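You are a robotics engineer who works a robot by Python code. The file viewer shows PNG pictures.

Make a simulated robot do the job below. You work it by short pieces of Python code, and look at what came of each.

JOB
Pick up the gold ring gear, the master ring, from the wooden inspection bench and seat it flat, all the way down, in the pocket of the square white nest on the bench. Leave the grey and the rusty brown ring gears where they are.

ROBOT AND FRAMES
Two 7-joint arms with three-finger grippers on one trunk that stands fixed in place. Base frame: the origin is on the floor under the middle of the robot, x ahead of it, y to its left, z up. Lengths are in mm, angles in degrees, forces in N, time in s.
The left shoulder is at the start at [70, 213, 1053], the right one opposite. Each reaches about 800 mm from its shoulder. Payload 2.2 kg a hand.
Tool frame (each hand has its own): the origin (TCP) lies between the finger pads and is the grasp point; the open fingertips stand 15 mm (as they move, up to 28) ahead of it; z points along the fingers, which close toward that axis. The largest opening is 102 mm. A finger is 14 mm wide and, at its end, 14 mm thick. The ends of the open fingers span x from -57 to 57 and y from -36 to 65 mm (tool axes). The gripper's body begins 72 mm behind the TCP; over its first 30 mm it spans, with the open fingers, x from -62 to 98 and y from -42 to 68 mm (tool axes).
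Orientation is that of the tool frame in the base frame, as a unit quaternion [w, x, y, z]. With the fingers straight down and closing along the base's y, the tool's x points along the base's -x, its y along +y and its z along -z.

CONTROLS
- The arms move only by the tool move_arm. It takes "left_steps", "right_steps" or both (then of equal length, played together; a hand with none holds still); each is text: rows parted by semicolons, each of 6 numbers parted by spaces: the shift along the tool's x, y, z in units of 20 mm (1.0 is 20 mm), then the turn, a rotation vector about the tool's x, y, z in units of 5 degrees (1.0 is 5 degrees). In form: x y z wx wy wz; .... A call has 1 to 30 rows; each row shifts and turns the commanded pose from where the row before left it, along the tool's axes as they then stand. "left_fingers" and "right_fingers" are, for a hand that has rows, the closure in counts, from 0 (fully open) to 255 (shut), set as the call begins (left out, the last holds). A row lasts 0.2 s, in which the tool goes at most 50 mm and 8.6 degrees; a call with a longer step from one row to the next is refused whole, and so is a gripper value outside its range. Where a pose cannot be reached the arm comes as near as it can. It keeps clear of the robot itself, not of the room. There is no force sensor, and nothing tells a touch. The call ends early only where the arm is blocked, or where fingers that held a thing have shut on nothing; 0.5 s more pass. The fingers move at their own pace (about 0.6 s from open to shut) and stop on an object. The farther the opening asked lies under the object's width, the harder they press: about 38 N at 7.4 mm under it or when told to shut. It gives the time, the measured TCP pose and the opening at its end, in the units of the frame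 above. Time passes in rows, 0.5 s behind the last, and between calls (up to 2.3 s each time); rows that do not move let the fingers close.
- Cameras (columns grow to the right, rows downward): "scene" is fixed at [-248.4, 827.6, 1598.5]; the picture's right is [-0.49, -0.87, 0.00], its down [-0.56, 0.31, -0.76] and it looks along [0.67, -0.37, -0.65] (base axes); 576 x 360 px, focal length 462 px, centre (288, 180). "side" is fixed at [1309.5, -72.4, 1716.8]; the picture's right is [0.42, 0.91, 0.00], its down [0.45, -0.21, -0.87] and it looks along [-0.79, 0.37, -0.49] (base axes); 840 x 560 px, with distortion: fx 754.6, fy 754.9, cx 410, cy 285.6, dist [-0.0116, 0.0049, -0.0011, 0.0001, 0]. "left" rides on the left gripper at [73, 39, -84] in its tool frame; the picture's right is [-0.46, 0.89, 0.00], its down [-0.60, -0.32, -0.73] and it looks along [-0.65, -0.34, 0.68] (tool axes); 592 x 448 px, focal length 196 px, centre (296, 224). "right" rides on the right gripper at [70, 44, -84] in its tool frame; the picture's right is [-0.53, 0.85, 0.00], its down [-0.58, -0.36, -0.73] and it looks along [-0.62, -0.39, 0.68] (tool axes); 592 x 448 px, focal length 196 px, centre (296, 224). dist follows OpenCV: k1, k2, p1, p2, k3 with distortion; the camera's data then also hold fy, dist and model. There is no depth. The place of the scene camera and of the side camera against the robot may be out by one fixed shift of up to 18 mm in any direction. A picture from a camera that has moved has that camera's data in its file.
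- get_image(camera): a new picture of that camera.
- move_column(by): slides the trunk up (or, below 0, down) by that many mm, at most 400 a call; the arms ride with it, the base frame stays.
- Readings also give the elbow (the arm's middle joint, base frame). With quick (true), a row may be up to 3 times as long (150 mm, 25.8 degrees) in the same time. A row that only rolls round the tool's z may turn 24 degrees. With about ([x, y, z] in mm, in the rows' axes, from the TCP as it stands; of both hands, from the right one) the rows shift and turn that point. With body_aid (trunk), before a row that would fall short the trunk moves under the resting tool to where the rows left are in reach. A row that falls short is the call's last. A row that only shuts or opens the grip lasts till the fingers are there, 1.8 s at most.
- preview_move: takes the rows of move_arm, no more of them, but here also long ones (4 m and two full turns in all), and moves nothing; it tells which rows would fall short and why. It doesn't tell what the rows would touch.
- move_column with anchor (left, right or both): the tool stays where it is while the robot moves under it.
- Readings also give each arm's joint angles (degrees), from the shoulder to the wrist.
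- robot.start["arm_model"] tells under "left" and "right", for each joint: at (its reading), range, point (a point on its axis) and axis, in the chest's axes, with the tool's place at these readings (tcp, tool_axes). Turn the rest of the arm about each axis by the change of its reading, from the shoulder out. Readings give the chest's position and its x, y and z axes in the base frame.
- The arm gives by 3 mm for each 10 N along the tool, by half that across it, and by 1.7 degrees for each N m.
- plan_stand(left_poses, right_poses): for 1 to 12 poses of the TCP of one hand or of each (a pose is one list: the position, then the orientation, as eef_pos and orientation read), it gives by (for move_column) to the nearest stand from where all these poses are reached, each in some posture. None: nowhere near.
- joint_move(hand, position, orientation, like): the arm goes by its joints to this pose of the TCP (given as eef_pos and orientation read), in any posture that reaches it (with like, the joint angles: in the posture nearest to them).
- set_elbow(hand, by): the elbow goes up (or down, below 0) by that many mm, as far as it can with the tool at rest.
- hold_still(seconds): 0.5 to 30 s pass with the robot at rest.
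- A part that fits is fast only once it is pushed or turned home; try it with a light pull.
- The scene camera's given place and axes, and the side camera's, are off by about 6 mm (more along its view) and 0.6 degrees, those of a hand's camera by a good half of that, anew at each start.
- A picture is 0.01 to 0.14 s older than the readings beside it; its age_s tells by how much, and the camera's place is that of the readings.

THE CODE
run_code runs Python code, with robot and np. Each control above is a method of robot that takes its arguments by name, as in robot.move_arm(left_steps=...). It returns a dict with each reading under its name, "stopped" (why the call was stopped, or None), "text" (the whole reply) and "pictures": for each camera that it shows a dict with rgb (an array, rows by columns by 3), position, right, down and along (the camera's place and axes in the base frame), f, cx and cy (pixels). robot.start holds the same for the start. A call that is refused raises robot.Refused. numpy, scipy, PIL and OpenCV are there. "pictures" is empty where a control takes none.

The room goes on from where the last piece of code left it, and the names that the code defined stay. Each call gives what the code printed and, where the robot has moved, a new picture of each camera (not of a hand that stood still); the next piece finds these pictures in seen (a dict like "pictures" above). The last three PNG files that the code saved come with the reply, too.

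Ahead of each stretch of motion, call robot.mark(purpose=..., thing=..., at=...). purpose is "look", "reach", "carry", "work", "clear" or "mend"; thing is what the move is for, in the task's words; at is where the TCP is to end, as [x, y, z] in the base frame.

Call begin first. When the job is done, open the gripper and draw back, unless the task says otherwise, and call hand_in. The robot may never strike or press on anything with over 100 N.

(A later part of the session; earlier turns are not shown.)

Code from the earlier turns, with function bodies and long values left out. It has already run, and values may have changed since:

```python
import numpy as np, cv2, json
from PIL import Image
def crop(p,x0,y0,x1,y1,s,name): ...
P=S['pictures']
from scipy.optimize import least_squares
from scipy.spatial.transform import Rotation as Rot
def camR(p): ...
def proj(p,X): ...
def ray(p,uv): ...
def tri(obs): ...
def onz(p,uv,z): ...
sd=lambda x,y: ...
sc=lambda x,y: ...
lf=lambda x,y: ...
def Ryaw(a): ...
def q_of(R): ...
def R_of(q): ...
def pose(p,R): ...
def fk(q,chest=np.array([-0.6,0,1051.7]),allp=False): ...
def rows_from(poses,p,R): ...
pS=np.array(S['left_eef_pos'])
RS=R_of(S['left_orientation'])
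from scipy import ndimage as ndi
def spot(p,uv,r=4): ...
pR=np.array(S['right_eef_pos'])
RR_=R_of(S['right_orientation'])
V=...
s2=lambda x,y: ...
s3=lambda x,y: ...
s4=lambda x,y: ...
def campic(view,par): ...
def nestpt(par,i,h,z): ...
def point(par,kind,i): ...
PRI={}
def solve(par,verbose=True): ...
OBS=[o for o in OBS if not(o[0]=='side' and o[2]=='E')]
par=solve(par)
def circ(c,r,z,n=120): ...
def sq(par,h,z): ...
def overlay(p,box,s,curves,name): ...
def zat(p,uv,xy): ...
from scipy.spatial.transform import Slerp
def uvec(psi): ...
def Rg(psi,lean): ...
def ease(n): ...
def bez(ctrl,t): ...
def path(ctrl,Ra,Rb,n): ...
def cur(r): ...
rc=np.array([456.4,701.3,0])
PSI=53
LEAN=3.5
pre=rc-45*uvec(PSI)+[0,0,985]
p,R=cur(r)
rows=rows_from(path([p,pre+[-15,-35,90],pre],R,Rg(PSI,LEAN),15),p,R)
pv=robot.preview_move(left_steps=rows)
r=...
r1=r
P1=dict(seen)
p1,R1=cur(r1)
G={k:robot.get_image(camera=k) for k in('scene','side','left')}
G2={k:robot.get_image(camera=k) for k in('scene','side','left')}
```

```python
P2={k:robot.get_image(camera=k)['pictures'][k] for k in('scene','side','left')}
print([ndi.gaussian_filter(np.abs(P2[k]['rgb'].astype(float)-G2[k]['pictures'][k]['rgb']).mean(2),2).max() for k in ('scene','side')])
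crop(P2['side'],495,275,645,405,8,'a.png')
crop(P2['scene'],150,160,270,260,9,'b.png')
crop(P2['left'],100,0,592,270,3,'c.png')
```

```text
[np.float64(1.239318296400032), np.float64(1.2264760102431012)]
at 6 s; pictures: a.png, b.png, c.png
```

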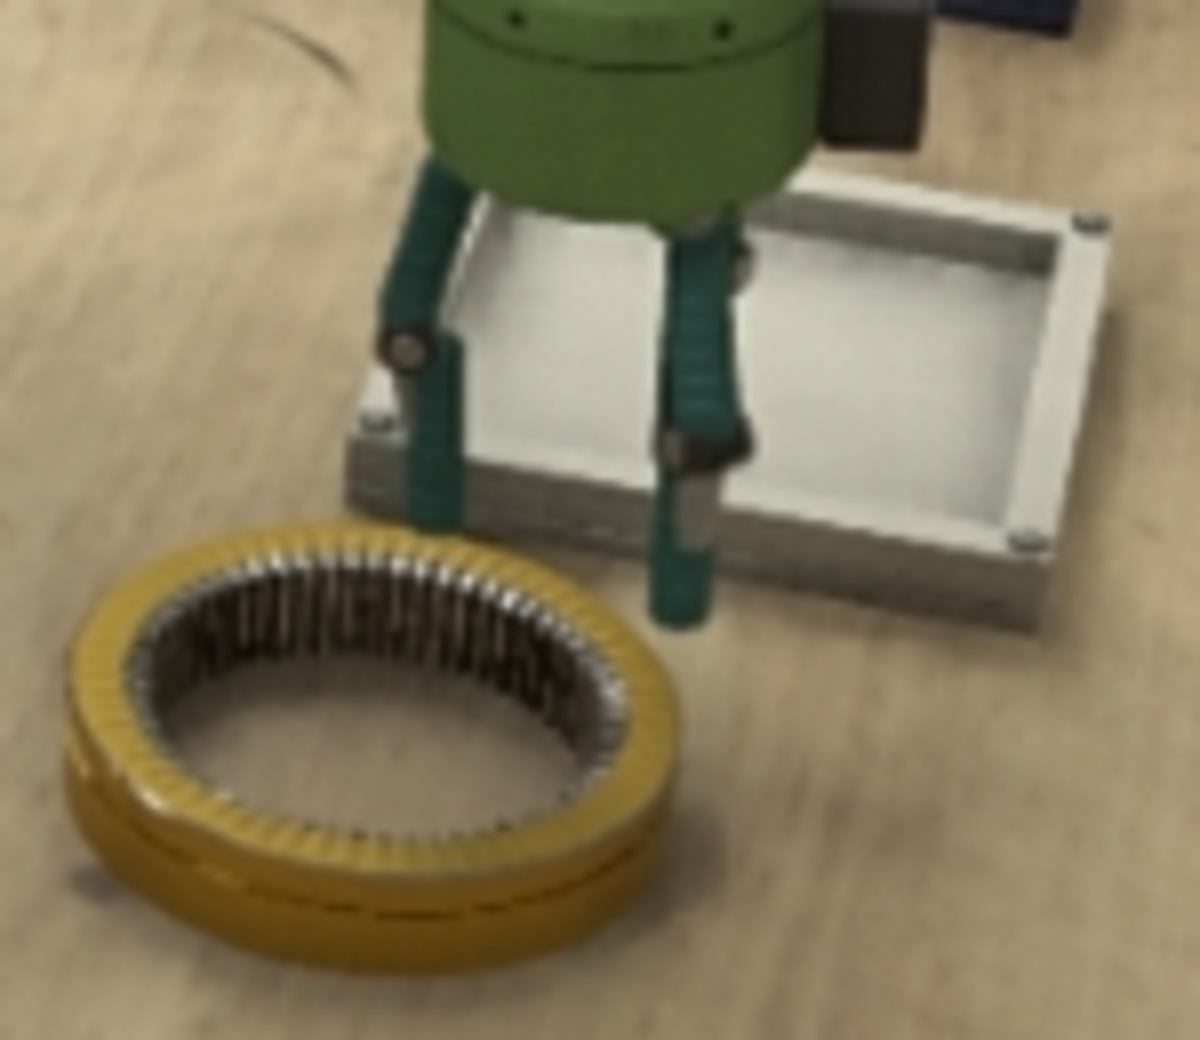

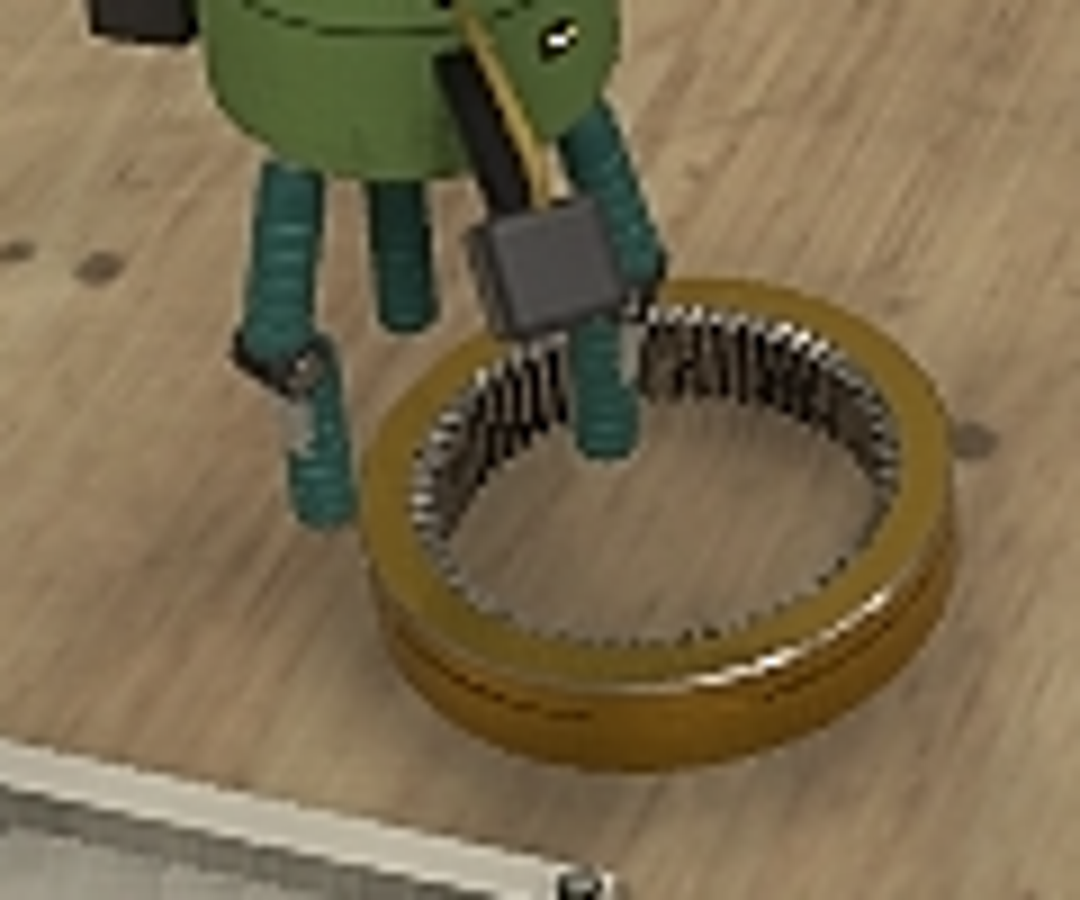

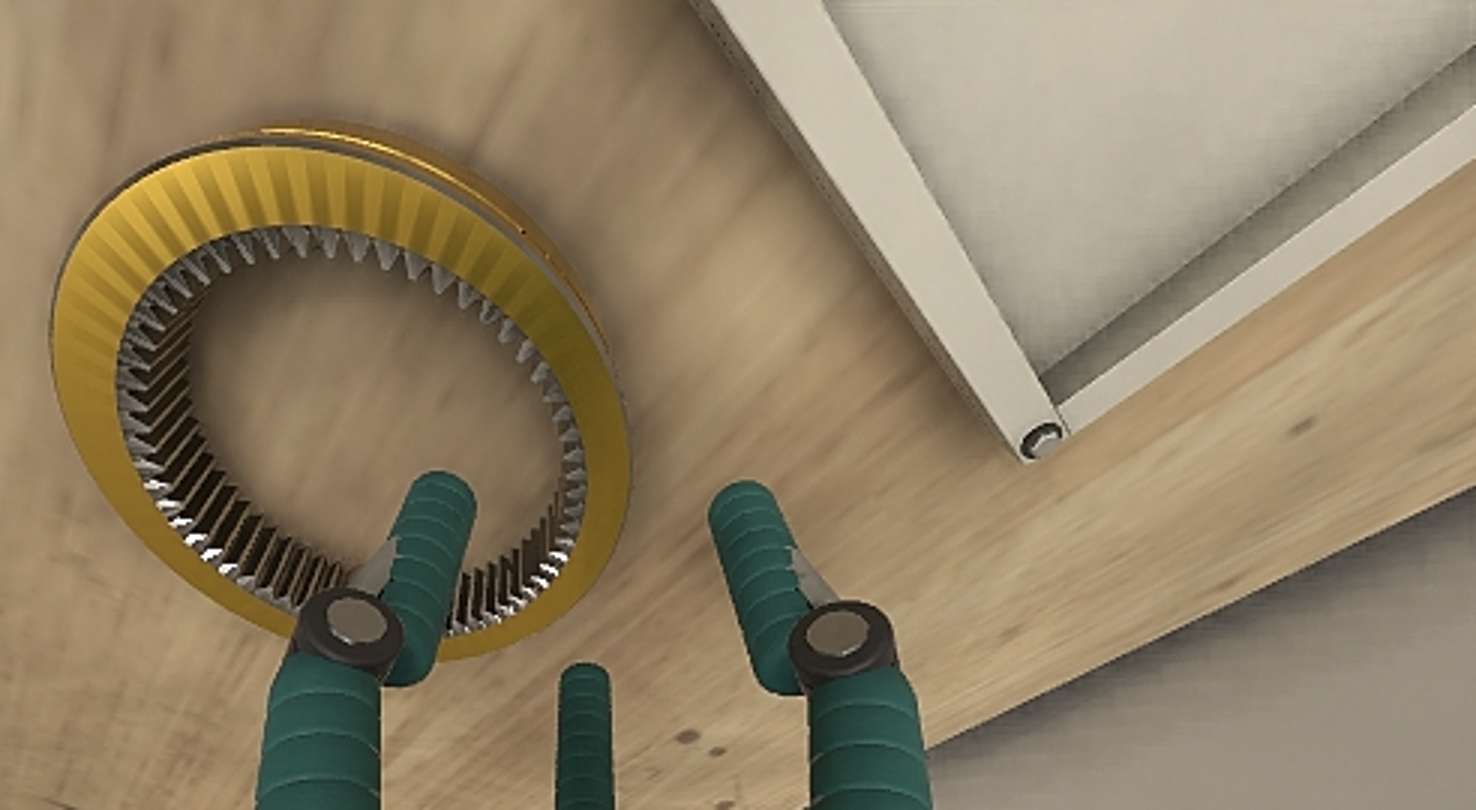

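```python
# hand views: true tool pose = reading + small error; one mount per hand
V['L1']=('left',P2['left'],p1,R1)
MOUNT={'left':(np.array([72.3,38.3,-85]),camR(P['left'])@RS),'right':(RR_.T@(P['right']['position']-pR),camR(P['right'])@RR_)}
def toolpose(view,par):
    e=par['t_'+view];return V[view][2]+e[:3],Rot.from_rotvec(e[3:],degrees=True).as_matrix()@V[view][3]
def campic(view,par):
    k,p,_,_=V[view]; q=dict(p); c=par['cam_'+k]
    if k in('scene','side'): Rc=camR(p);pos=p['position']+par['shift_'+k]
    else:
        t,R=toolpose(view,par);pos=t+R@MOUNT[k][0];Rc=MOUNT[k][1]@R.T
    q['position']=pos+Rc.T@c[:3]; q['right'],q['down'],q['along']=Rot.from_rotvec(c[3:],degrees=True).as_matrix()@Rc; return q
def point(par,kind,i):
    if kind=='spot': return np.r_[par['s_'+i],par['zb']]
    if kind=='free': return par['f_'+i]
    if kind=='screw': return nestpt(par,i,*par['screw'])
    t,R=toolpose(i[0],par);a=np.radians(i[1]);g=par.get('g_'+i[0],np.zeros(2))
    if kind=='tip': return t+R@np.array([(57.3+g[0])*np.cos(a),(57.3+g[0])*np.sin(a),14.5+g[1]])
    r,w,z=par['kn'];w=w*i[2];r=r+g[0];z=z+g[1]
    return t+R@np.array([r*np.cos(a)-w*np.sin(a),r*np.sin(a)+w*np.cos(a),z])
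def addview(v): par['t_'+v]=np.zeros(6);PRI['t_'+v]=np.array([1,1,1,.12,.12,.12])
for v in('left','right','L1'): addview(v)
par['g_L1']=np.array([-22.4,12.])
l1=lambda x,y:np.array([100+x/3,y/3]);s5=lambda x,y:np.array([495+x/8,275+y/8]);s6=lambda x,y:np.array([150+x/9,160+y/9])
OBS+=[('L1','knuck',('L1',-30,1),l1(357,620),.4),('L1','knuck',('L1',90,-1),l1(837,633),.4),('L1','screw',0,l1(1042,440),1),
 ('L1','spot','B',spot(P2['left'],l1(687,737)),.3),('L1','spot','C',spot(P2['left'],l1(717,751)),.3),('L1','spot','A',spot(P1['left'],(156,158),13),.6),
 ('side','knuck',('L1',-30,-1),s5(406,350),.4),('side','tip',('L1',-30),s5(437,518),.6),('side','tip',('L1',210),s5(679,613),.6),
 ('scene','tip',('L1',90),s6(325,510),.6),('scene','tip',('L1',-30),s6(608,443),.6),('scene','tip',('L1',210),s6(408,313),.6),('scene','knuck',('L1',90,-1),s6(304,372),.6)]
par=solve(par,False);C={v:campic(v,par) for v in V}
def edges(p,cam,X,Xn,ch,rng=2.5,sign=0):
    uv=proj(cam,X);t=np.gradient(uv,axis=0);n=np.c_[t[:,1],-t[:,0]];n/=np.linalg.norm(n,axis=1)[:,None]
    n*=np.sign(((proj(cam,Xn)-uv)*n).sum(1))[:,None]
    s=np.arange(-rng-1,rng+1.01,.1);out=[];im=ndi.gaussian_filter(ch(p['rgb'].astype(float)),.6);H,W=im.shape
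    for u,m in zip(uv,n):
        if not(6<u[0]<W-6 and 6<u[1]<H-6): continue
        pts=u+s[:,None]*m;pr=ndi.map_coordinates(im,[pts[:,1]-.5,pts[:,0]-.5],order=3)
        g=np.gradient(pr)*10;g=g*sign if sign else np.abs(g);j=np.argmax(g[10:-10])+10
        if 10<j<len(s)-11: out.append([*pts[j],g[j]])
    return np.array(out).reshape(-1,3)
yel=lambda a:(a[...,0]+a[...,1])/2-1.45*a[...,2]; gray=lambda a:a.mean(2)
Q=onz(C['L1'],[l1(54,340),l1(270,146),l1(629,470),l1(460,658)],926)[:,:2]
c0=least_squares(lambda v:np.linalg.norm(Q-v[:2],axis=1)-v[2],[*Q.mean(0),60]).x;print(c0)
Q=onz(C['L1'],[l1(116,380),l1(300,226),l1(587,490),l1(460,634)],926)[:,:2]
c1=least_squares(lambda v:np.linalg.norm(Q-v[:2],axis=1)-v[2],[*Q.mean(0),60]).x;print(c1)
par['ring']=np.r_[c0[:2]];par['rdim']=np.array([c0[2],c1[2],926]);par['ndim']=np.array([69.5,81.5,919.5,906])
RE=[]
for v,k in(('L1','left'),('scene','scene'),('side','side')):
    for j,sg in((0,-1),(1,1)):
        rr=par['rdim'][j];e=edges(P2[k],C[v],circ(c0,rr,926,60),circ(c0,rr+1,926,60),yel,2.5 if v=='L1' else 1.8,sg)
        e=e[e[:,2]>0.6*np.median(e[:,2])];RE.append((v,j,e[:,:2]))
def f_ring(pa,C): return np.concatenate([(np.linalg.norm(onz(C[v],e,pa['rdim'][2])[:,:2]-pa['ring'],axis=1)-pa['rdim'][j])/(0.5 if v=='L1' else 2) for v,j,e in RE])
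NE=[]
def addnest(v,p,i,hj,zj,sign,t0=.12,t1=.88,rng=2.5):
    t=np.linspace(t0,t1,14)[:,None];h,z=par['ndim'][hj],par['ndim'][zj]
    L=lambda h:nestpt(par,i,h,z)*(1-t)+nestpt(par,i+1,h,z)*t
    e=edges(p,C[v],L(h),L(h+1),gray,rng,sign)
    if len(e): NE.append((v,i,hj,zj,e[:,:2]))
    return len(e)
print([addnest('L1',P2['left'],*a,rng=4) for a in((0,0,2,1),(0,1,2,-1),(3,0,2,1),(3,1,2,-1),(3,0,3,-1))])
print([addnest(k,P[k],i,0,2,1,rng=1.5) for k in('scene','side') for i in range(4) if not(k=='side' and i==0)])
def nest_res(pa,C):
    out=[]
    for v,i,hj,zj,e in NE:
        a=np.radians(pa['nest'][2]-90*i-45);out.append((onz(C[v],e,pa['ndim'][zj])[:,:2]-pa['nest'][:2])@[np.cos(a),np.sin(a)]-pa['ndim'][hj])
    return out
def f_nest(pa,C): return np.concatenate([r/(0.5 if n[0][0]=='L' else 1.2) for r,n in zip(nest_res(pa,C),NE)])
EXTRA=[f_ring,f_nest]
par=solve(par);C={v:campic(v,par) for v in V}
print([(n[:4],round(r.mean(),2),round(r.std(),2)) for r,n in zip(nest_res(par,C),NE)])
zb=par['zb'][0];rc=par['ring'];zt=par['rdim'][2];nd=par['ndim']
cv=[(circ(rc,67,zt-1),(255,0,0)),(circ(rc,67,zb),(0,0,255)),(circ(rc,51,zt),(0,255,0)),(circ(rc,51,zb),(0,255,255)),(sq(par,nd[0],nd[2])[[1,0]],(255,0,0)),(sq(par,nd[0],nd[2])[[3,4]],(255,0,0)),(sq(par,nd[0],nd[3])[[3,4]],(0,0,255))]
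overlay(C['L1'],(100,0,500,270),4,cv,'c.png')
```

```text
[422.11 613.66  66.51]
[422.32 613.58  55.55]
[11, 12, 7, 7, 8]
[14, 14, 14, 14, 14, 14, 14]
zb [898.79] +- [0.92]
nest [324.11 790.28   0.3 ] +- [1.01 1.2  0.15]
screw [ 75.84 922.12] +- [0.25 1.01]
kn [ 64.7    8.04 -34.01] +- [0.33 0.73 0.6 ]
cam_scene [-1.58  0.76  5.85 -0.14  0.34 -0.14] +- [3.37 3.34 5.8  0.09 0.1  0.08]
cam_side [1.98 1.2  1.63 0.22 0.01 0.04] +- [3.49 3.34 5.11 0.08 0.12 0.07]
cam_left [-0.82 -2.66  1.88  0.06 -0.08  0.02] +- [0.21 0.44 0.54 0.11 0.11 0.08]
cam_right [-1.21  4.17  2.29 -0.03 -0.08  0.06] +- [0.32 0.47 0.57 0.18 0.16 0.1 ]
shift_scene [  9.13   5.   -10.95] +- [4.8  4.04 4.77]
shift_side [ 4.96 10.5  -7.52] +- [4.9  4.27 4.21]
t_left [0.06 0.55 0.84 0.03 0.03 0.02] +- [0.73 0.72 0.73 0.09 0.09 0.09]
t_right [ 0.26  0.29 -0.3   0.03  0.01  0.02] +- [0.89 0.9  0.83 0.11 0.12 0.11]
t_L1 [-0.53 -1.2  -0.24  0.02 -0.08 -0.14] +- [0.79 0.97 0.78 0.09 0.1  0.1 ]
g_L1 [-22.3   11.23] +- [0.26 0.25]
ring [422.19 614.4 ] +- [0.85 0.92]
rdim [ 65.81  54.83 927.04] +- [0.21 0.18 0.88]
ndim [ 70.06  81.74 920.23 906.6 ] +- [0.2  0.27 1.   1.06]
res ('L1', 'spot', 'A') [-1.39  0.25]
cost 113.89014114094783 575
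[(('L1', 0, 0, 2), np.float64(0.13), np.float64(0.08)), (('L1', 0, 1, 2), np.float64(-0.13), np.float64(0.03)), (('L1', 3, 0, 2), np.float64(-0.11), np.float64(0.03)), (('L1', 3, 1, 2), np.float64(0.23), np.float64(0.06)), (('L1', 3, 0, 3), np.float64(-0.0), np.float64(0.07)), (('scene', 0, 0, 2), np.float64(0.02), np.float64(0.32)), (('scene', 1, 0, 2), np.float64(-0.03), np.float64(0.12)), (('scene', 2, 0, 2), np.float64(0.23), np.float64(0.28)), (('scene', 3, 0, 2), np.float64(-0.08), np.float64(0.11)), (('side', 1, 0, 2), np.float64(-0.15), np.float64(0.2)), (('side', 2, 0, 2), np.float64(-0.1), np.float64(0.55)), (('side', 3, 0, 2), np.float64(-0.15), np.float64(0.17))]
at 6 s; pictures: c.png
```

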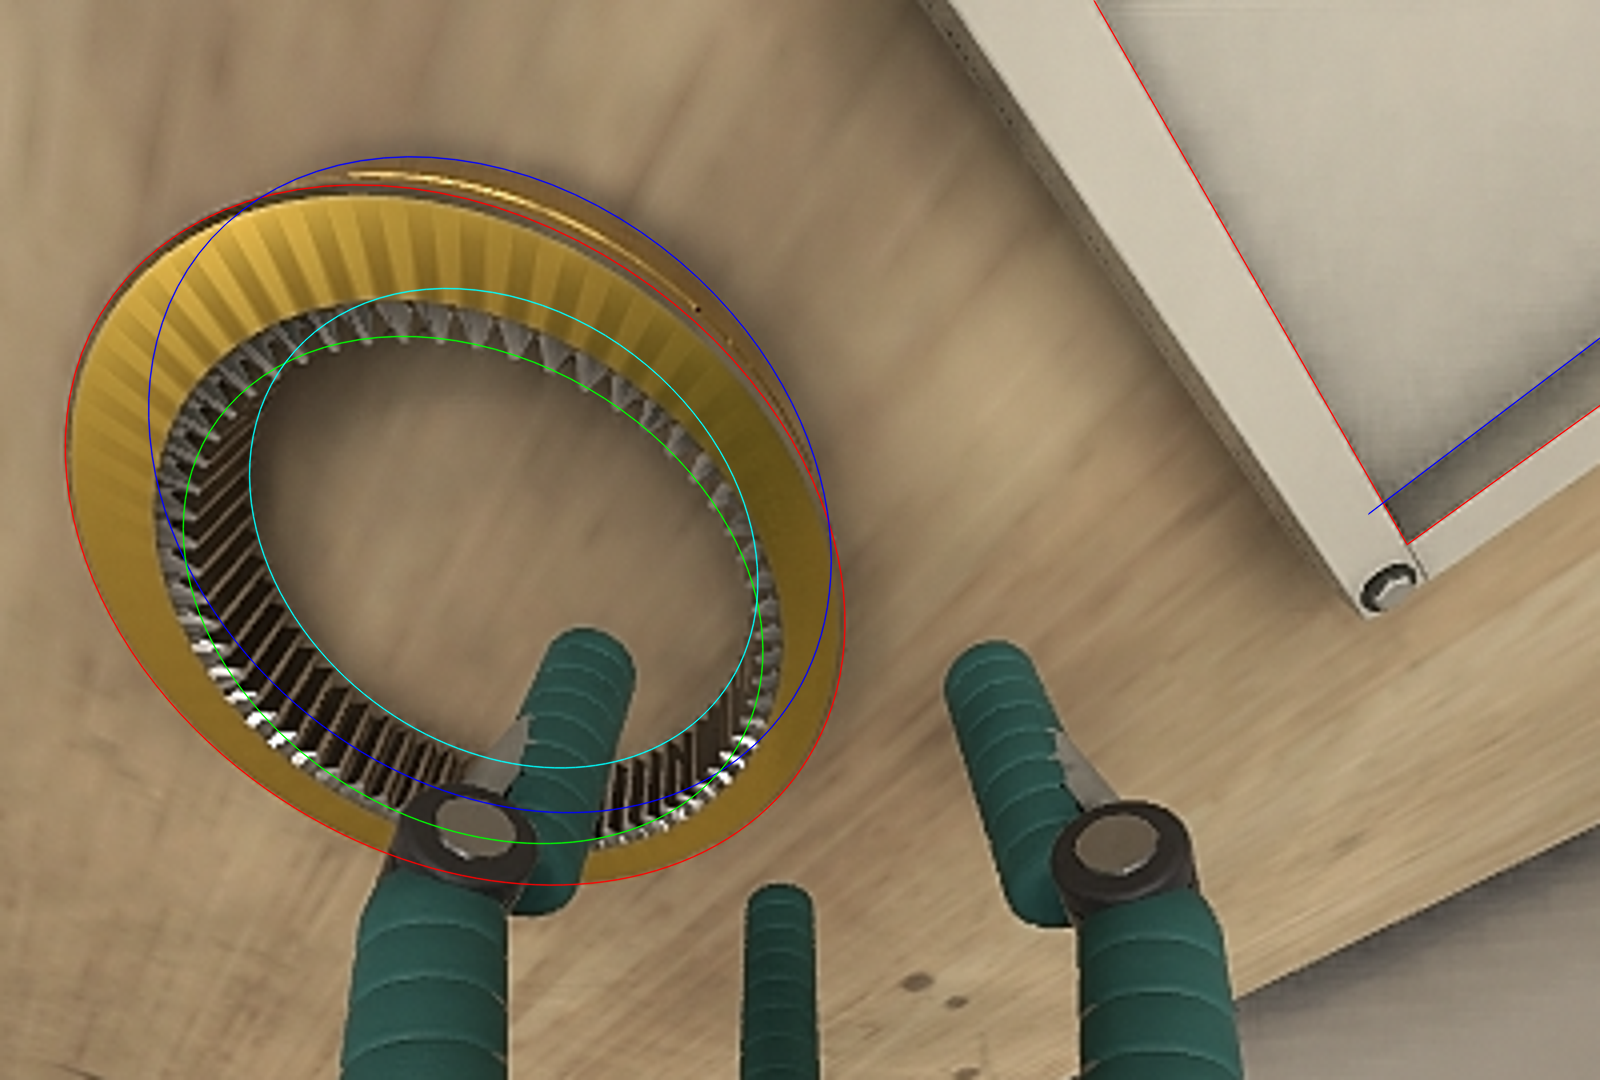

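```python
PSI=88;LEAN=3.5
rc=np.r_[par['ring'],0]
p,R=toolpose('L1',par)
pre=rc-44*uvec(PSI)+[0,0,965];Rt=Rg(PSI,LEAN)
rows=rows_from(path([p,pre+[0,0,22],pre],R,Rt,8),p,R)
pv=robot.preview_move(left_steps=rows);print(pv['text'])
robot.mark(purpose='reach',thing='gold ring gear',at=pre.tolist())
r=robot.move_arm(left_steps=rows);print(r['text']);print(pre,q_of(Rt))
cmd=(pre.copy(),Rt.copy())
```

```text
every row is in reach
clock: 8.2
left_eef_pos: [421.0, 569.4, 967.4]
left_orientation: [0.014, -0.485, 0.874, 0.026]
left_width: 55.3
left_joint angles: [-31.2, 123.6, -5.1, 76.4, 128.2, -62.4, 43.9]
left_elbow: [183.2, 463.8, 1288.9]
right_eef_pos: [413.9, 7.0, 1305.2]
right_orientation: [0.0, 0.0, 1.0, 0.0]
right_width: 99.7
right_joint angles: [136.9, 2.2, -91.8, 54.9, -49.1, 115.1, -118.6]
right_elbow: [276.1, -195.0, 1382.9]
left joints allow a turn about the tool's z of: [220.0, -140.0]
trunk travel left (down, up): [-700.0, 240.0]
chest position: [-0.4, 0.0, 1162.2]
chest axes: [[1.0, 0.0, -0.0001], [0.0, 1.0, 0.0], [0.0001, 0.0, 1.0]]
[420.65 570.42 965.  ] [0.01572849705420233, -0.4845835005970045, 0.8742117764935945, 0.026176614935519486]
at 8 s; pictures: scene, left, side
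```

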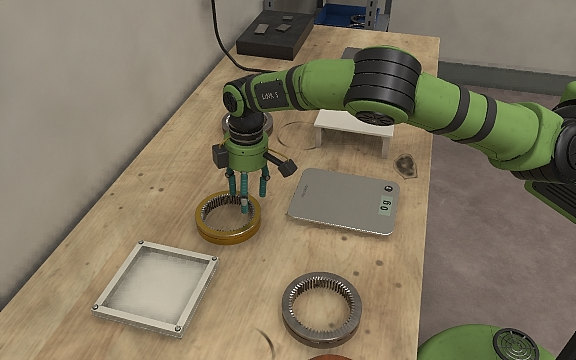

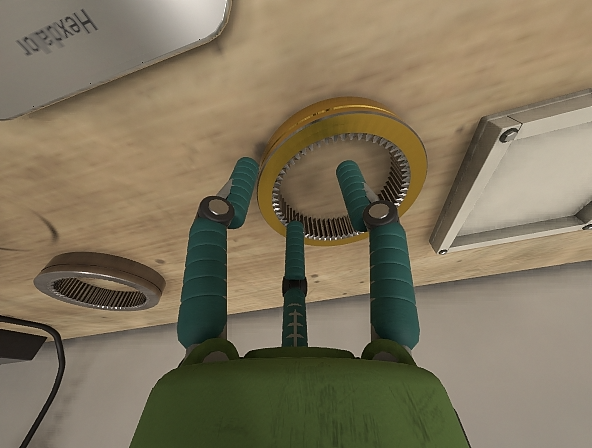

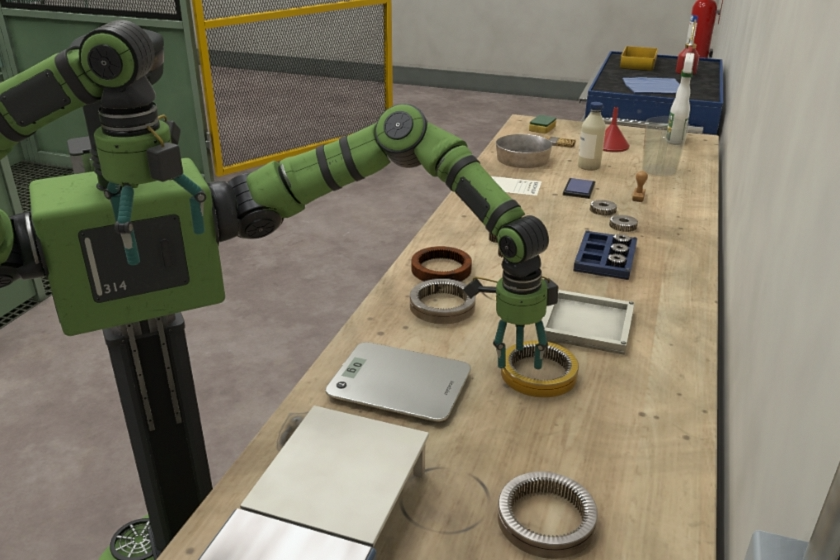

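```python
r3=r;p3,R3=cur(r3);P3s=dict(seen)
P3={k:robot.get_image(camera=k)['pictures'][k] for k in('scene','side','left')}
print([ndi.gaussian_filter(np.abs(P3[k]['rgb'].astype(float)-P3s[k]['rgb']).mean(2),2).max() for k in ('scene','side')])
V['L2']=('left',P3['left'],p3,R3);addview('L2');C={v:campic(v,par) for v in V}
print('fk',fk(r3['left_joint angles'],np.array(r3['chest position']))[0],p3,R3.T@(P3['left']['position']-p3))
def withimg(c,p): q=dict(c);q['rgb']=p['rgb'];return q
cv=cv[:4]+[(sq(par,nd[0],nd[2]),(255,0,0))]
overlay(withimg(C['side'],P3['side']),(485,275,645,405),7,cv,'a.png');overlay(withimg(C['scene'],P3['scene']),(160,160,280,260),9,cv,'b.png');overlay(C['L2'],(190,70,592,290),4,cv,'c.png')
```

```text
[np.float64(1.1878454292006952), np.float64(1.272421542581004)]
fk [420.36 569.37 966.59] [421.  569.4 967.4] [ 73.27  37.82 -84.88]
at 8 s; pictures: a.png, b.png, c.png
```

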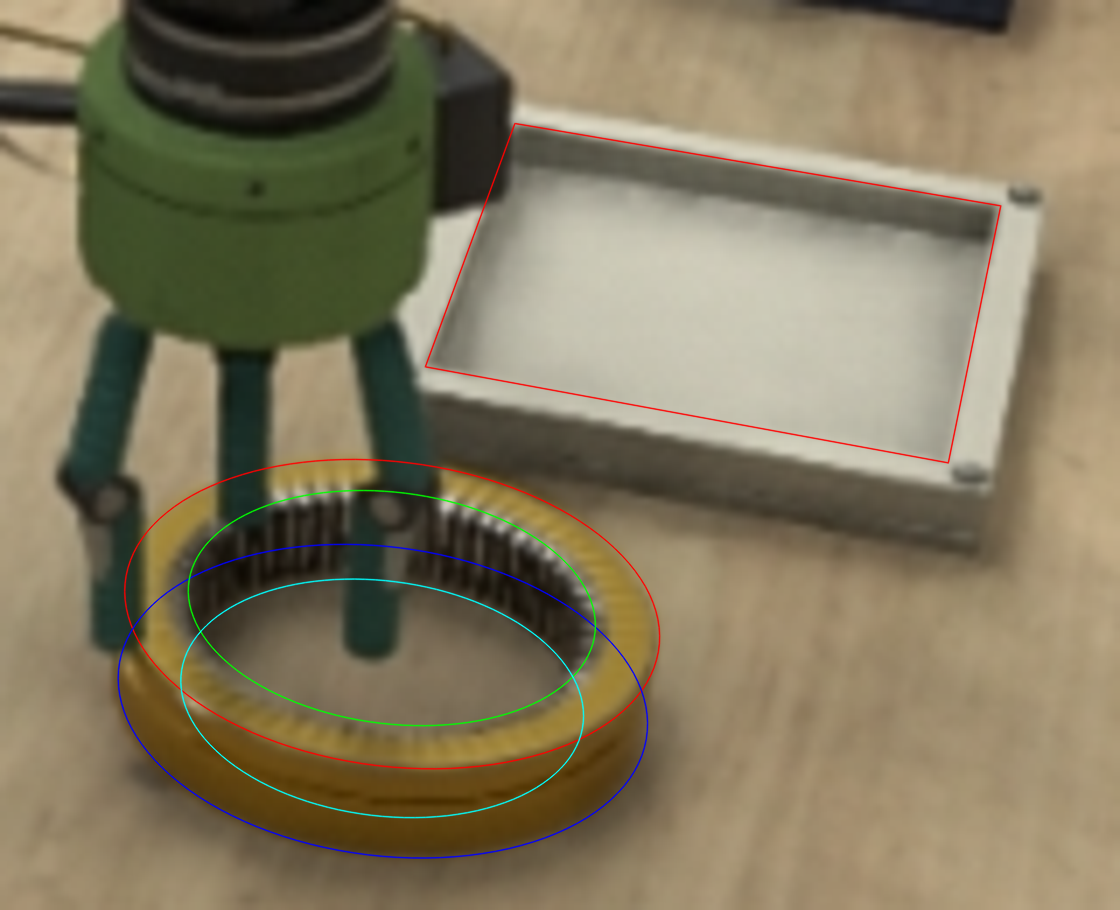

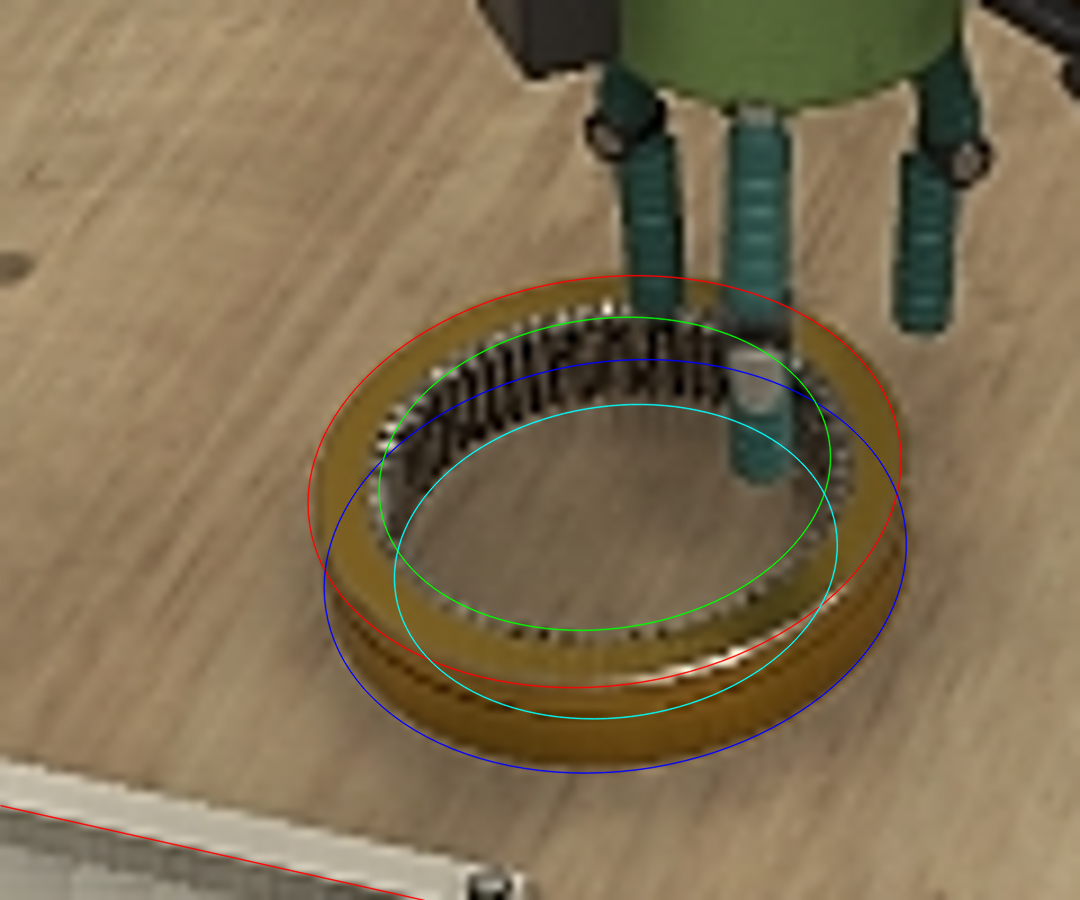

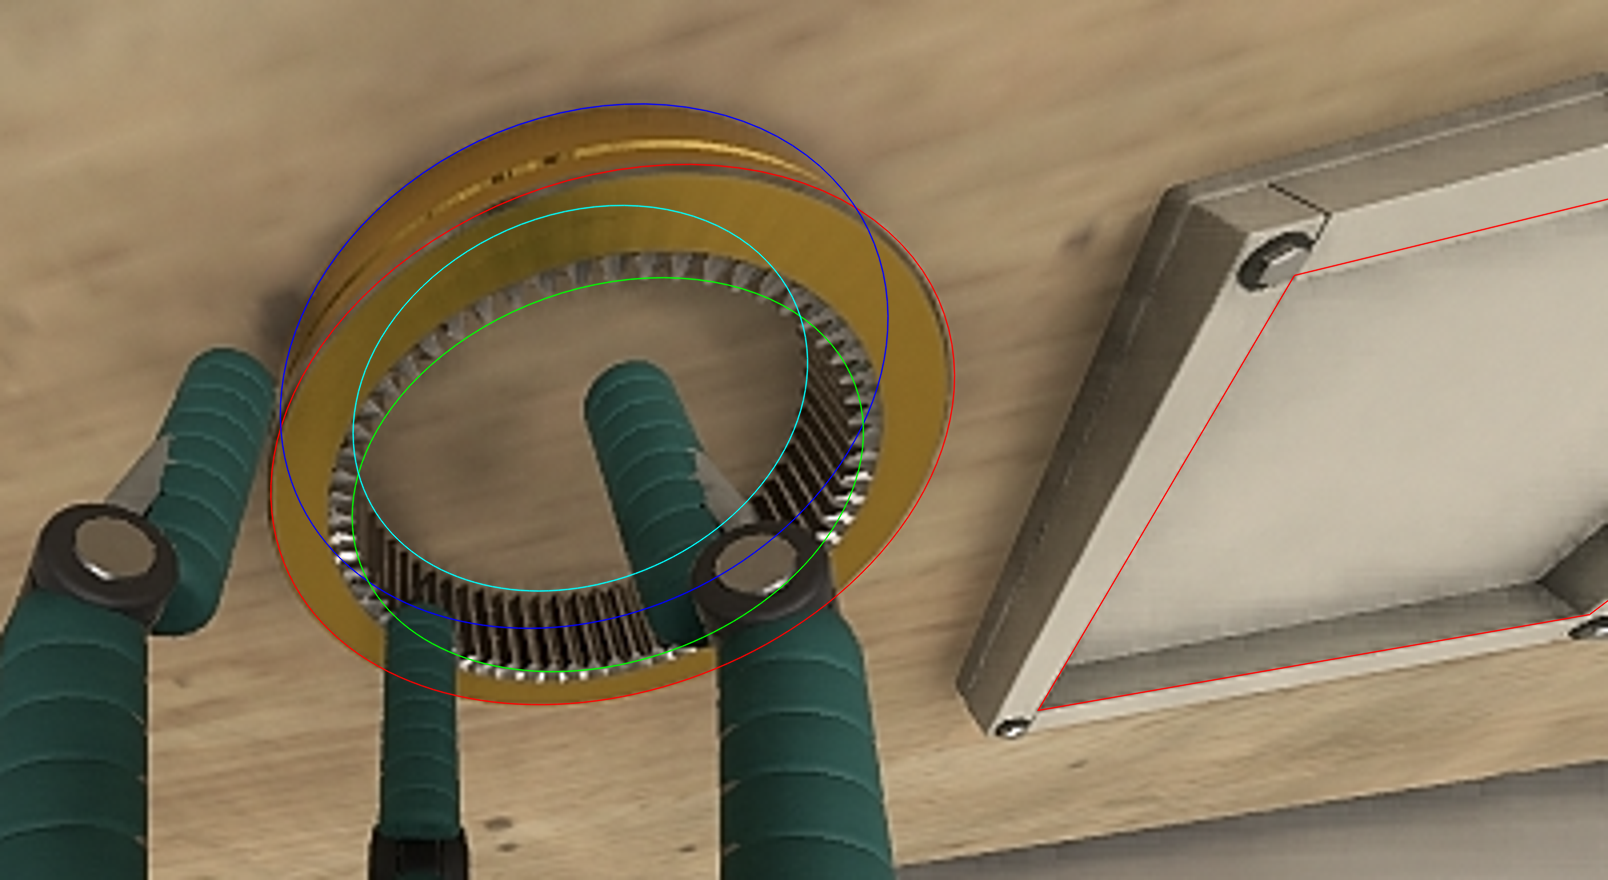

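```python
RE=[(v,j,e,'ring1') for v,j,e in RE if v=='L1'];par['ring1']=par['ring'].copy()
for v,k in(('L2','left'),('scene','scene'),('side','side')):
    for j,sg in((0,-1),(1,1)):
        rr=par['rdim'][j];e=edges(P3[k],C[v],circ(par['ring'],rr,927,60),circ(par['ring'],rr+1,927,60),yel,1.8,sg)
        e=e[e[:,2]>0.6*np.median(e[:,2])];RE.append((v,j,e[:,:2],'ring'))
def f_ring(pa,C): return np.concatenate([(np.linalg.norm(onz(C[v],e,pa['rdim'][2])[:,:2]-pa[n],axis=1)-pa['rdim'][j])/(0.5 if v[0]=='L' else 2) for v,j,e,n in RE])
print([addnest('L2',P3['left'],*a,rng=2) for a in((0,1,2,-1),(3,0,2,1),(3,1,2,-1),(3,0,3,-1),(1,1,2,-1))])
l2=lambda x,y:np.array([190+x/4,70+y/4]);s7=lambda x,y:np.array([485+x/7,275+y/7]);s8=lambda x,y:np.array([160+x/9,160+y/9])
par['g_L2']=par['g_L1'].copy()
OBS+=[('L2','knuck',('L2',-30,1),l1(357,620),.4),('L2','knuck',('L2',90,-1),l1(837,633),.4),
 ('L2','spot','B',spot(P3['left'],l2(498,823)),.3),('L2','spot','C',spot(P3['left'],l2(506,848)),.3),('L2','screw',0,l2(1012,728),.7),
 ('side','knuck',('L2',-30,-1),s7(104,503),.4),('side','knuck',('L2',210,-1),s7(391,510),.4),('side','tip',('L2',210),s7(371,646),.6),
 ('scene','knuck',('L2',-30,1),s8(966,161),.4),('scene','knuck',('L2',210,-1),s8(608,138),.5),('scene','tip',('L2',-30),s8(921,319),.6),('scene','tip',('L2',90),s8(760,467),.6)]
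EXTRA=[f_ring,f_nest]
par=solve(par);C={v:campic(v,par) for v in V}
print([(n[:4],float(round(r.mean(),2)),float(round(r.std(),2))) for r,n in zip(nest_res(par,C),NE)])
t,R=toolpose('L2',par);print(t)
for a in(-30,90,210):
    X=point(par,'tip',('L2',a));print(a,X,np.linalg.norm(X[:2]-par['ring']))
```

```text
[14, 14, 14, 14, 3]
zb [898.85] +- [0.76]
nest [324.5  790.91   0.3 ] +- [0.84 0.99 0.13]
screw [ 75.86 922.1 ] +- [0.24 0.83]
kn [ 65.28   6.15 -33.29] +- [0.29 0.54 0.52]
cam_scene [-1.77  0.72  5.76 -0.1   0.29 -0.17] +- [3.41 3.34 5.79 0.09 0.1  0.07]
cam_side [ 2.02  1.24  1.46  0.2  -0.    0.03] +- [3.5  3.35 5.11 0.07 0.11 0.06]
cam_left [-1.02 -2.11  1.52 -0.   -0.11  0.01] +- [0.19 0.38 0.49 0.09 0.1  0.07]
cam_right [-1.1   4.88  1.97 -0.08 -0.05  0.07] +- [0.32 0.42 0.52 0.18 0.15 0.1 ]
shift_scene [  9.87   5.92 -10.56] +- [4.79 4.04 4.72]
shift_side [ 5.43 10.55 -7.56] +- [4.85 4.22 4.13]
t_left [ 0.4   0.93  0.83 -0.01  0.04 -0.02] +- [0.67 0.67 0.67 0.08 0.09 0.08]
t_right [ 0.17  0.54 -0.51  0.03  0.03  0.02] +- [0.87 0.91 0.8  0.11 0.12 0.11]
t_L1 [-0.52 -1.43  0.19  0.08 -0.   -0.08] +- [0.66 0.8  0.61 0.09 0.09 0.09]
g_L1 [-22.87  11.66] +- [0.22 0.25]
ring [422.47 613.47] +- [0.68 0.74]
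rdim [ 66.09  55.09 927.16] +- [0.18 0.16 0.73]
ndim [ 70.01  81.88 920.38 906.63] +- [0.18 0.21 0.78 0.8 ]
t_L2 [-0.27 -0.43 -0.21  0.05 -0.04  0.02] +- [0.62 0.69 0.62 0.08 0.09 0.09]
ring1 [422.52 613.75] +- [0.71 0.75]
g_L2 [-22.87  11.75] +- [0.22 0.25]
res ('side', 'knuck', ('L2', 210, -1)) [ 3.13 -3.7 ]
cost 170.61029967812934 835
[(('L1', 0, 0, 2), 0.21, 0.07), (('L1', 0, 1, 2), -0.15, 0.05), (('L1', 3, 0, 2), -0.11, 0.04), (('L1', 3, 1, 2), 0.12, 0.04), (('L1', 3, 0, 3), 0.01, 0.06), (('scene', 0, 0, 2), -0.01, 0.33), (('scene', 1, 0, 2), 0.08, 0.12), (('scene', 2, 0, 2), 0.33, 0.3), (('scene', 3, 0, 2), -0.11, 0.11), (('side', 1, 0, 2), -0.12, 0.21), (('side', 2, 0, 2), -0.09, 0.54), (('side', 3, 0, 2), -0.03, 0.17), (('L2', 0, 1, 2), -0.02, 0.07), (('L2', 3, 0, 2), -0.14, 0.34), (('L2', 3, 1, 2), 0.14, 0.32), (('L2', 3, 0, 3), -0.0, 0.24), (('L2', 1, 1, 2), -0.17, 0.11)]
[420.73 568.97 967.19]
-30 [419.57 536.2  938.93] 77.32416791503105
90 [391.51 588.71 942.08] 39.64611903355017
210 [451.1  586.71 941.95] 39.17945638510428
at 8 s; pictures: none, as the robot has not moved
```

```python
OBS=[(o if not(o[0]=='side' and o[2]==('L2',210,-1)) else ('side','knuck',('L2',210,1),o[3],o[4])) for o in OBS]
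par=solve(par,False);C={v:campic(v,par) for v in V}
for k in('zb','nest','ring','rdim','ndim','cam_left','kn'):print(k,par[k])
p,R=toolpose('L2',par);rc=np.r_[par['ring'],0]
g=rc-44.6*uvec(PSI)+[0,0,932.4];print(p,g)
g2=g-4.5*uvec(PSI)
robot.mark(purpose='reach',thing='gold ring gear',at=g2.tolist())
r=robot.move_arm(left_steps=rows_from(path([p,g],R,R,5),p,R));print(r['stopped'],r['left_eef_pos'],r['left_orientation'],r['left_width'])
P4={k:robot.get_image(camera=k)['pictures'][k] for k in('left',)};r4=r
if r['stopped'] is None and abs(r['left_eef_pos'][2]-g[2])<3:
    r=robot.move_arm(left_steps=rows_from(path([g,g2],R,R,3),g,R),left_fingers=184);print(r['text'])
cmd=(g2.copy(),R.copy())
crop(P4['left'],190,90,490,300,4,'a.png')
```

```text
zb [898.92]
nest [324.14 790.94   0.29]
ring [422.12 613.54]
rdim [ 66.12  55.11 927.25]
ndim [ 69.99  81.85 920.52 906.77]
cam_left [-0.94 -2.35  1.14 -0.   -0.1  -0.  ]
kn [ 65.21   7.33 -33.97]
[420.73 569.2  967.29] [420.56 568.96 932.4 ]
None [420.7, 568.6, 933.3] [0.013, -0.485, 0.874, 0.027] 55.3
clock: 10.7
left_eef_pos: [421.6, 566.6, 932.7]
left_orientation: [0.007, -0.485, 0.874, 0.016]
left_width: 30.6
left_joint angles: [-36.6, 121.6, -2.4, 76.0, 127.8, -59.3, 44.1]
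left_elbow: [188.8, 471.5, 1268.8]
right_eef_pos: [413.3, 8.0, 1305.2]
right_orientation: [0.0, 0.0, 1.0, 0.0]
right_width: 99.7
right_joint angles: [136.9, 2.2, -91.8, 54.9, -49.1, 115.1, -118.6]
right_elbow: [276.1, -195.0, 1382.9]
left joints allow a turn about the tool's z of: [220.0, -140.0]
trunk travel left (down, up): [-700.0, 240.0]
chest position: [0.1, 1.5, 1162.1]
chest axes: [[1.0, 0.0, -0.0001], [0.0, 1.0, -0.0008], [0.0001, 0.0008, 1.0]]
at 11 s; pictures: scene, left, side, a.png
```

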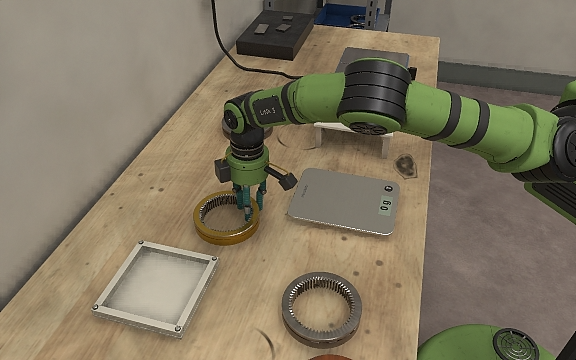

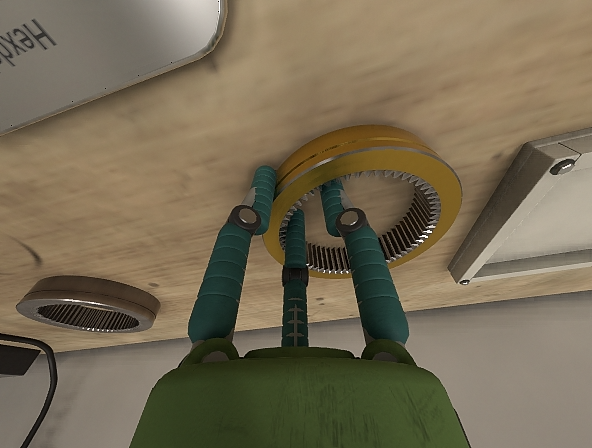

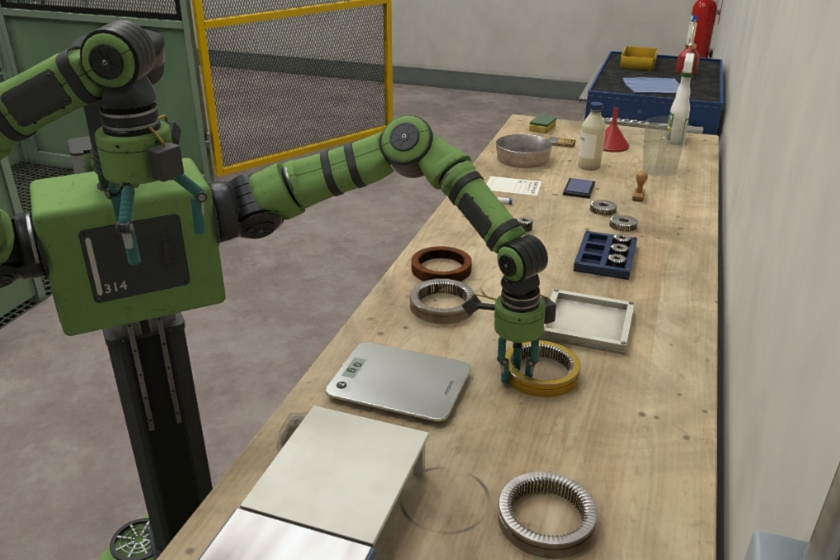

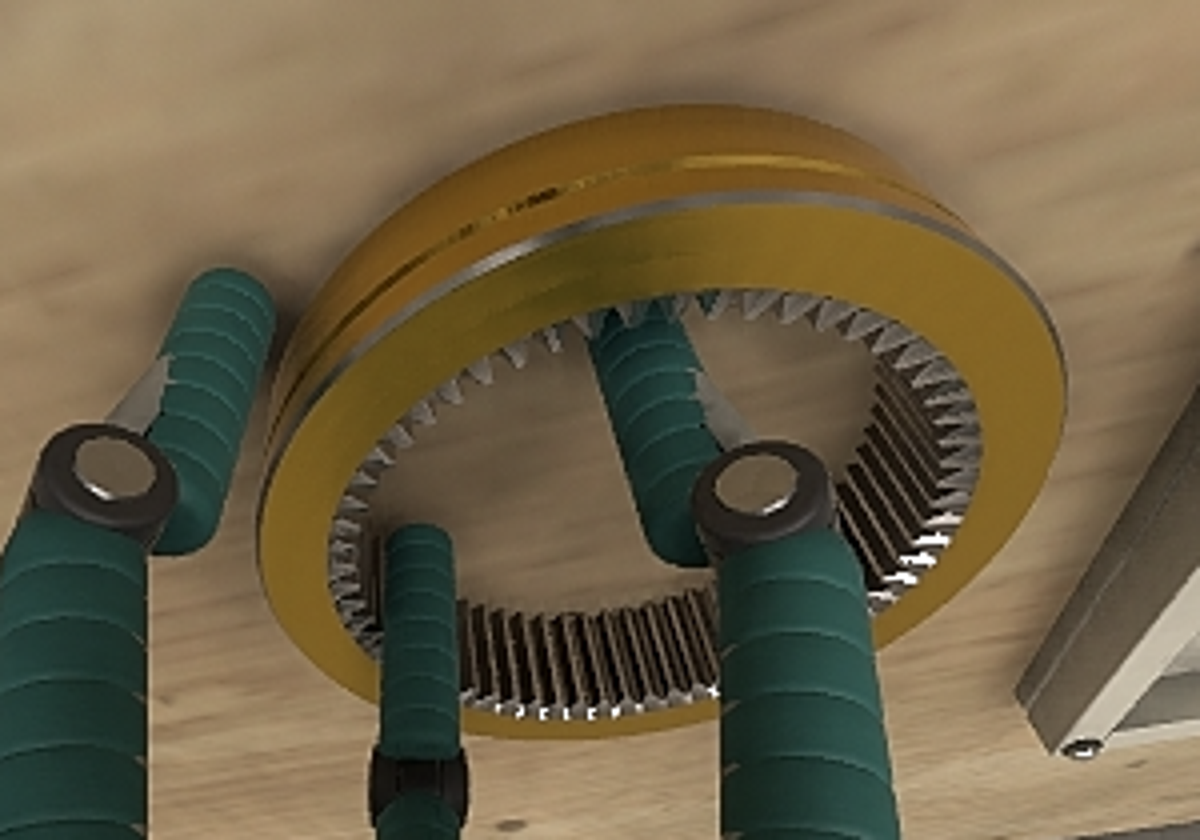

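```python
r5=r;p5,R5=cur(r5)
P5={k:robot.get_image(camera=k)['pictures'][k] for k in('scene','side','left')}
def handcam(pic,t=np.zeros(3),R=np.eye(3)):
    c=par['cam_left'];q=dict(pic);Rc=MOUNT['left'][1]@R.T
    q['position']=t+R@MOUNT['left'][0]+Rc.T@c[:3];q['right'],q['down'],q['along']=Rot.from_rotvec(c[3:],degrees=True).as_matrix()@Rc;return q
def pose_from_pic(pic):
    R=camR(pic).T@MOUNT['left'][1];return pic['position']-R@MOUNT['left'][0],R
def circ3(c,n,r,dz=0,N=120):
    n=n/np.linalg.norm(n);a=np.cross(n,[0,1,0]);a/=np.linalg.norm(a);b=np.cross(n,a);t=np.linspace(0,2*np.pi,N)[:,None]
    return c+dz*n+r*(a*np.cos(t)+b*np.sin(t))
def fitring(cams,c,n,rngs=(6,3,1.8)):
    sz=np.sign(n[2]);x=np.r_[c,n[:2]/abs(n[2])];N=lambda x:np.r_[x[3:],sz]/np.linalg.norm(np.r_[x[3:],1])
    for rng in rngs:
        E=[]
        for cam in cams:
            for j,sg in((0,-1),(1,1)):
                rr=par['rdim'][j];e=edges(cam,cam,circ3(x[:3],N(x),rr),circ3(x[:3],N(x),rr+1),yel,rng,sg)
                E.append((cam,rr,ray(cam,e[e[:,2]>0.6*np.median(e[:,2])][:,:2])))
        def f(x):
            o=[]
            for cam,rr,d in E:
                X=cam['position']+d*(((x[:3]-cam['position'])@N(x))/(d@N(x)))[:,None];o.append(np.linalg.norm(X-x[:3],axis=1)-rr)
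            return np.concatenate(o)
        s=least_squares(f,x,loss='cauchy',f_scale=rng/6);x=s.x
    return x[:3],N(x),np.median(np.abs(s.fun))
print(pose_from_pic(P5['left'])[0],q_of(pose_from_pic(P5['left'])[1]))
cam=handcam(P5['left'],p5,R5)
c,n,e=fitring([cam],np.array([422.3,616,927.3]),np.array([0,0,1.]));print(c,np.degrees(n[:2]),e)
ct,nt=R5.T@(c-p5),R5.T@n;print('tool',ct,np.degrees(nt[:2]))
c2,n2,e=fitring([withimg(C[k],P5[k]) for k in('scene','side')],c,n,(2.5,1.8));print(c2,np.degrees(n2[:2]),e)
c2,n2,e=fitring([withimg(C[k],P3[k]) for k in('scene','side')],c,n,(2.5,1.8));print('before',c2,np.degrees(n2[:2]),e)
c2,n2,e=fitring([handcam(P4['left'],*cur(r4))],c2,n2);print('before, hand',c2,np.degrees(n2[:2]),e)
overlay(cam,(200,100,480,310),5,[(circ3(c,n,66.1),(255,0,0)),(circ3(c,n,55.1),(255,0,0)),(circ3(c,n,67,-28),(0,0,255))],'a.png')
crop(P5['side'],485,320,595,410,10,'b.png')
```

```text
[421.25 564.88 933.03] [0.00810857461351033, -0.4856787614025425, 0.8739664437576062, 0.0152658745544577]
[423.51 617.19 926.82] [0.19 0.24] 0.20850162886135593
tool [-43.75  25.     7.63] [-1.9   1.18]
[423.48 616.63 926.94] [ 0.14 -0.17] 0.5997949783807606
before [422.41 613.15 927.08] [ 0.24 -0.29] 0.5426093222768777
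before, hand [421.48 613.29 927.18] [0.18 0.08] 0.1932293507330094
at 11 s; pictures: a.png, b.png
```

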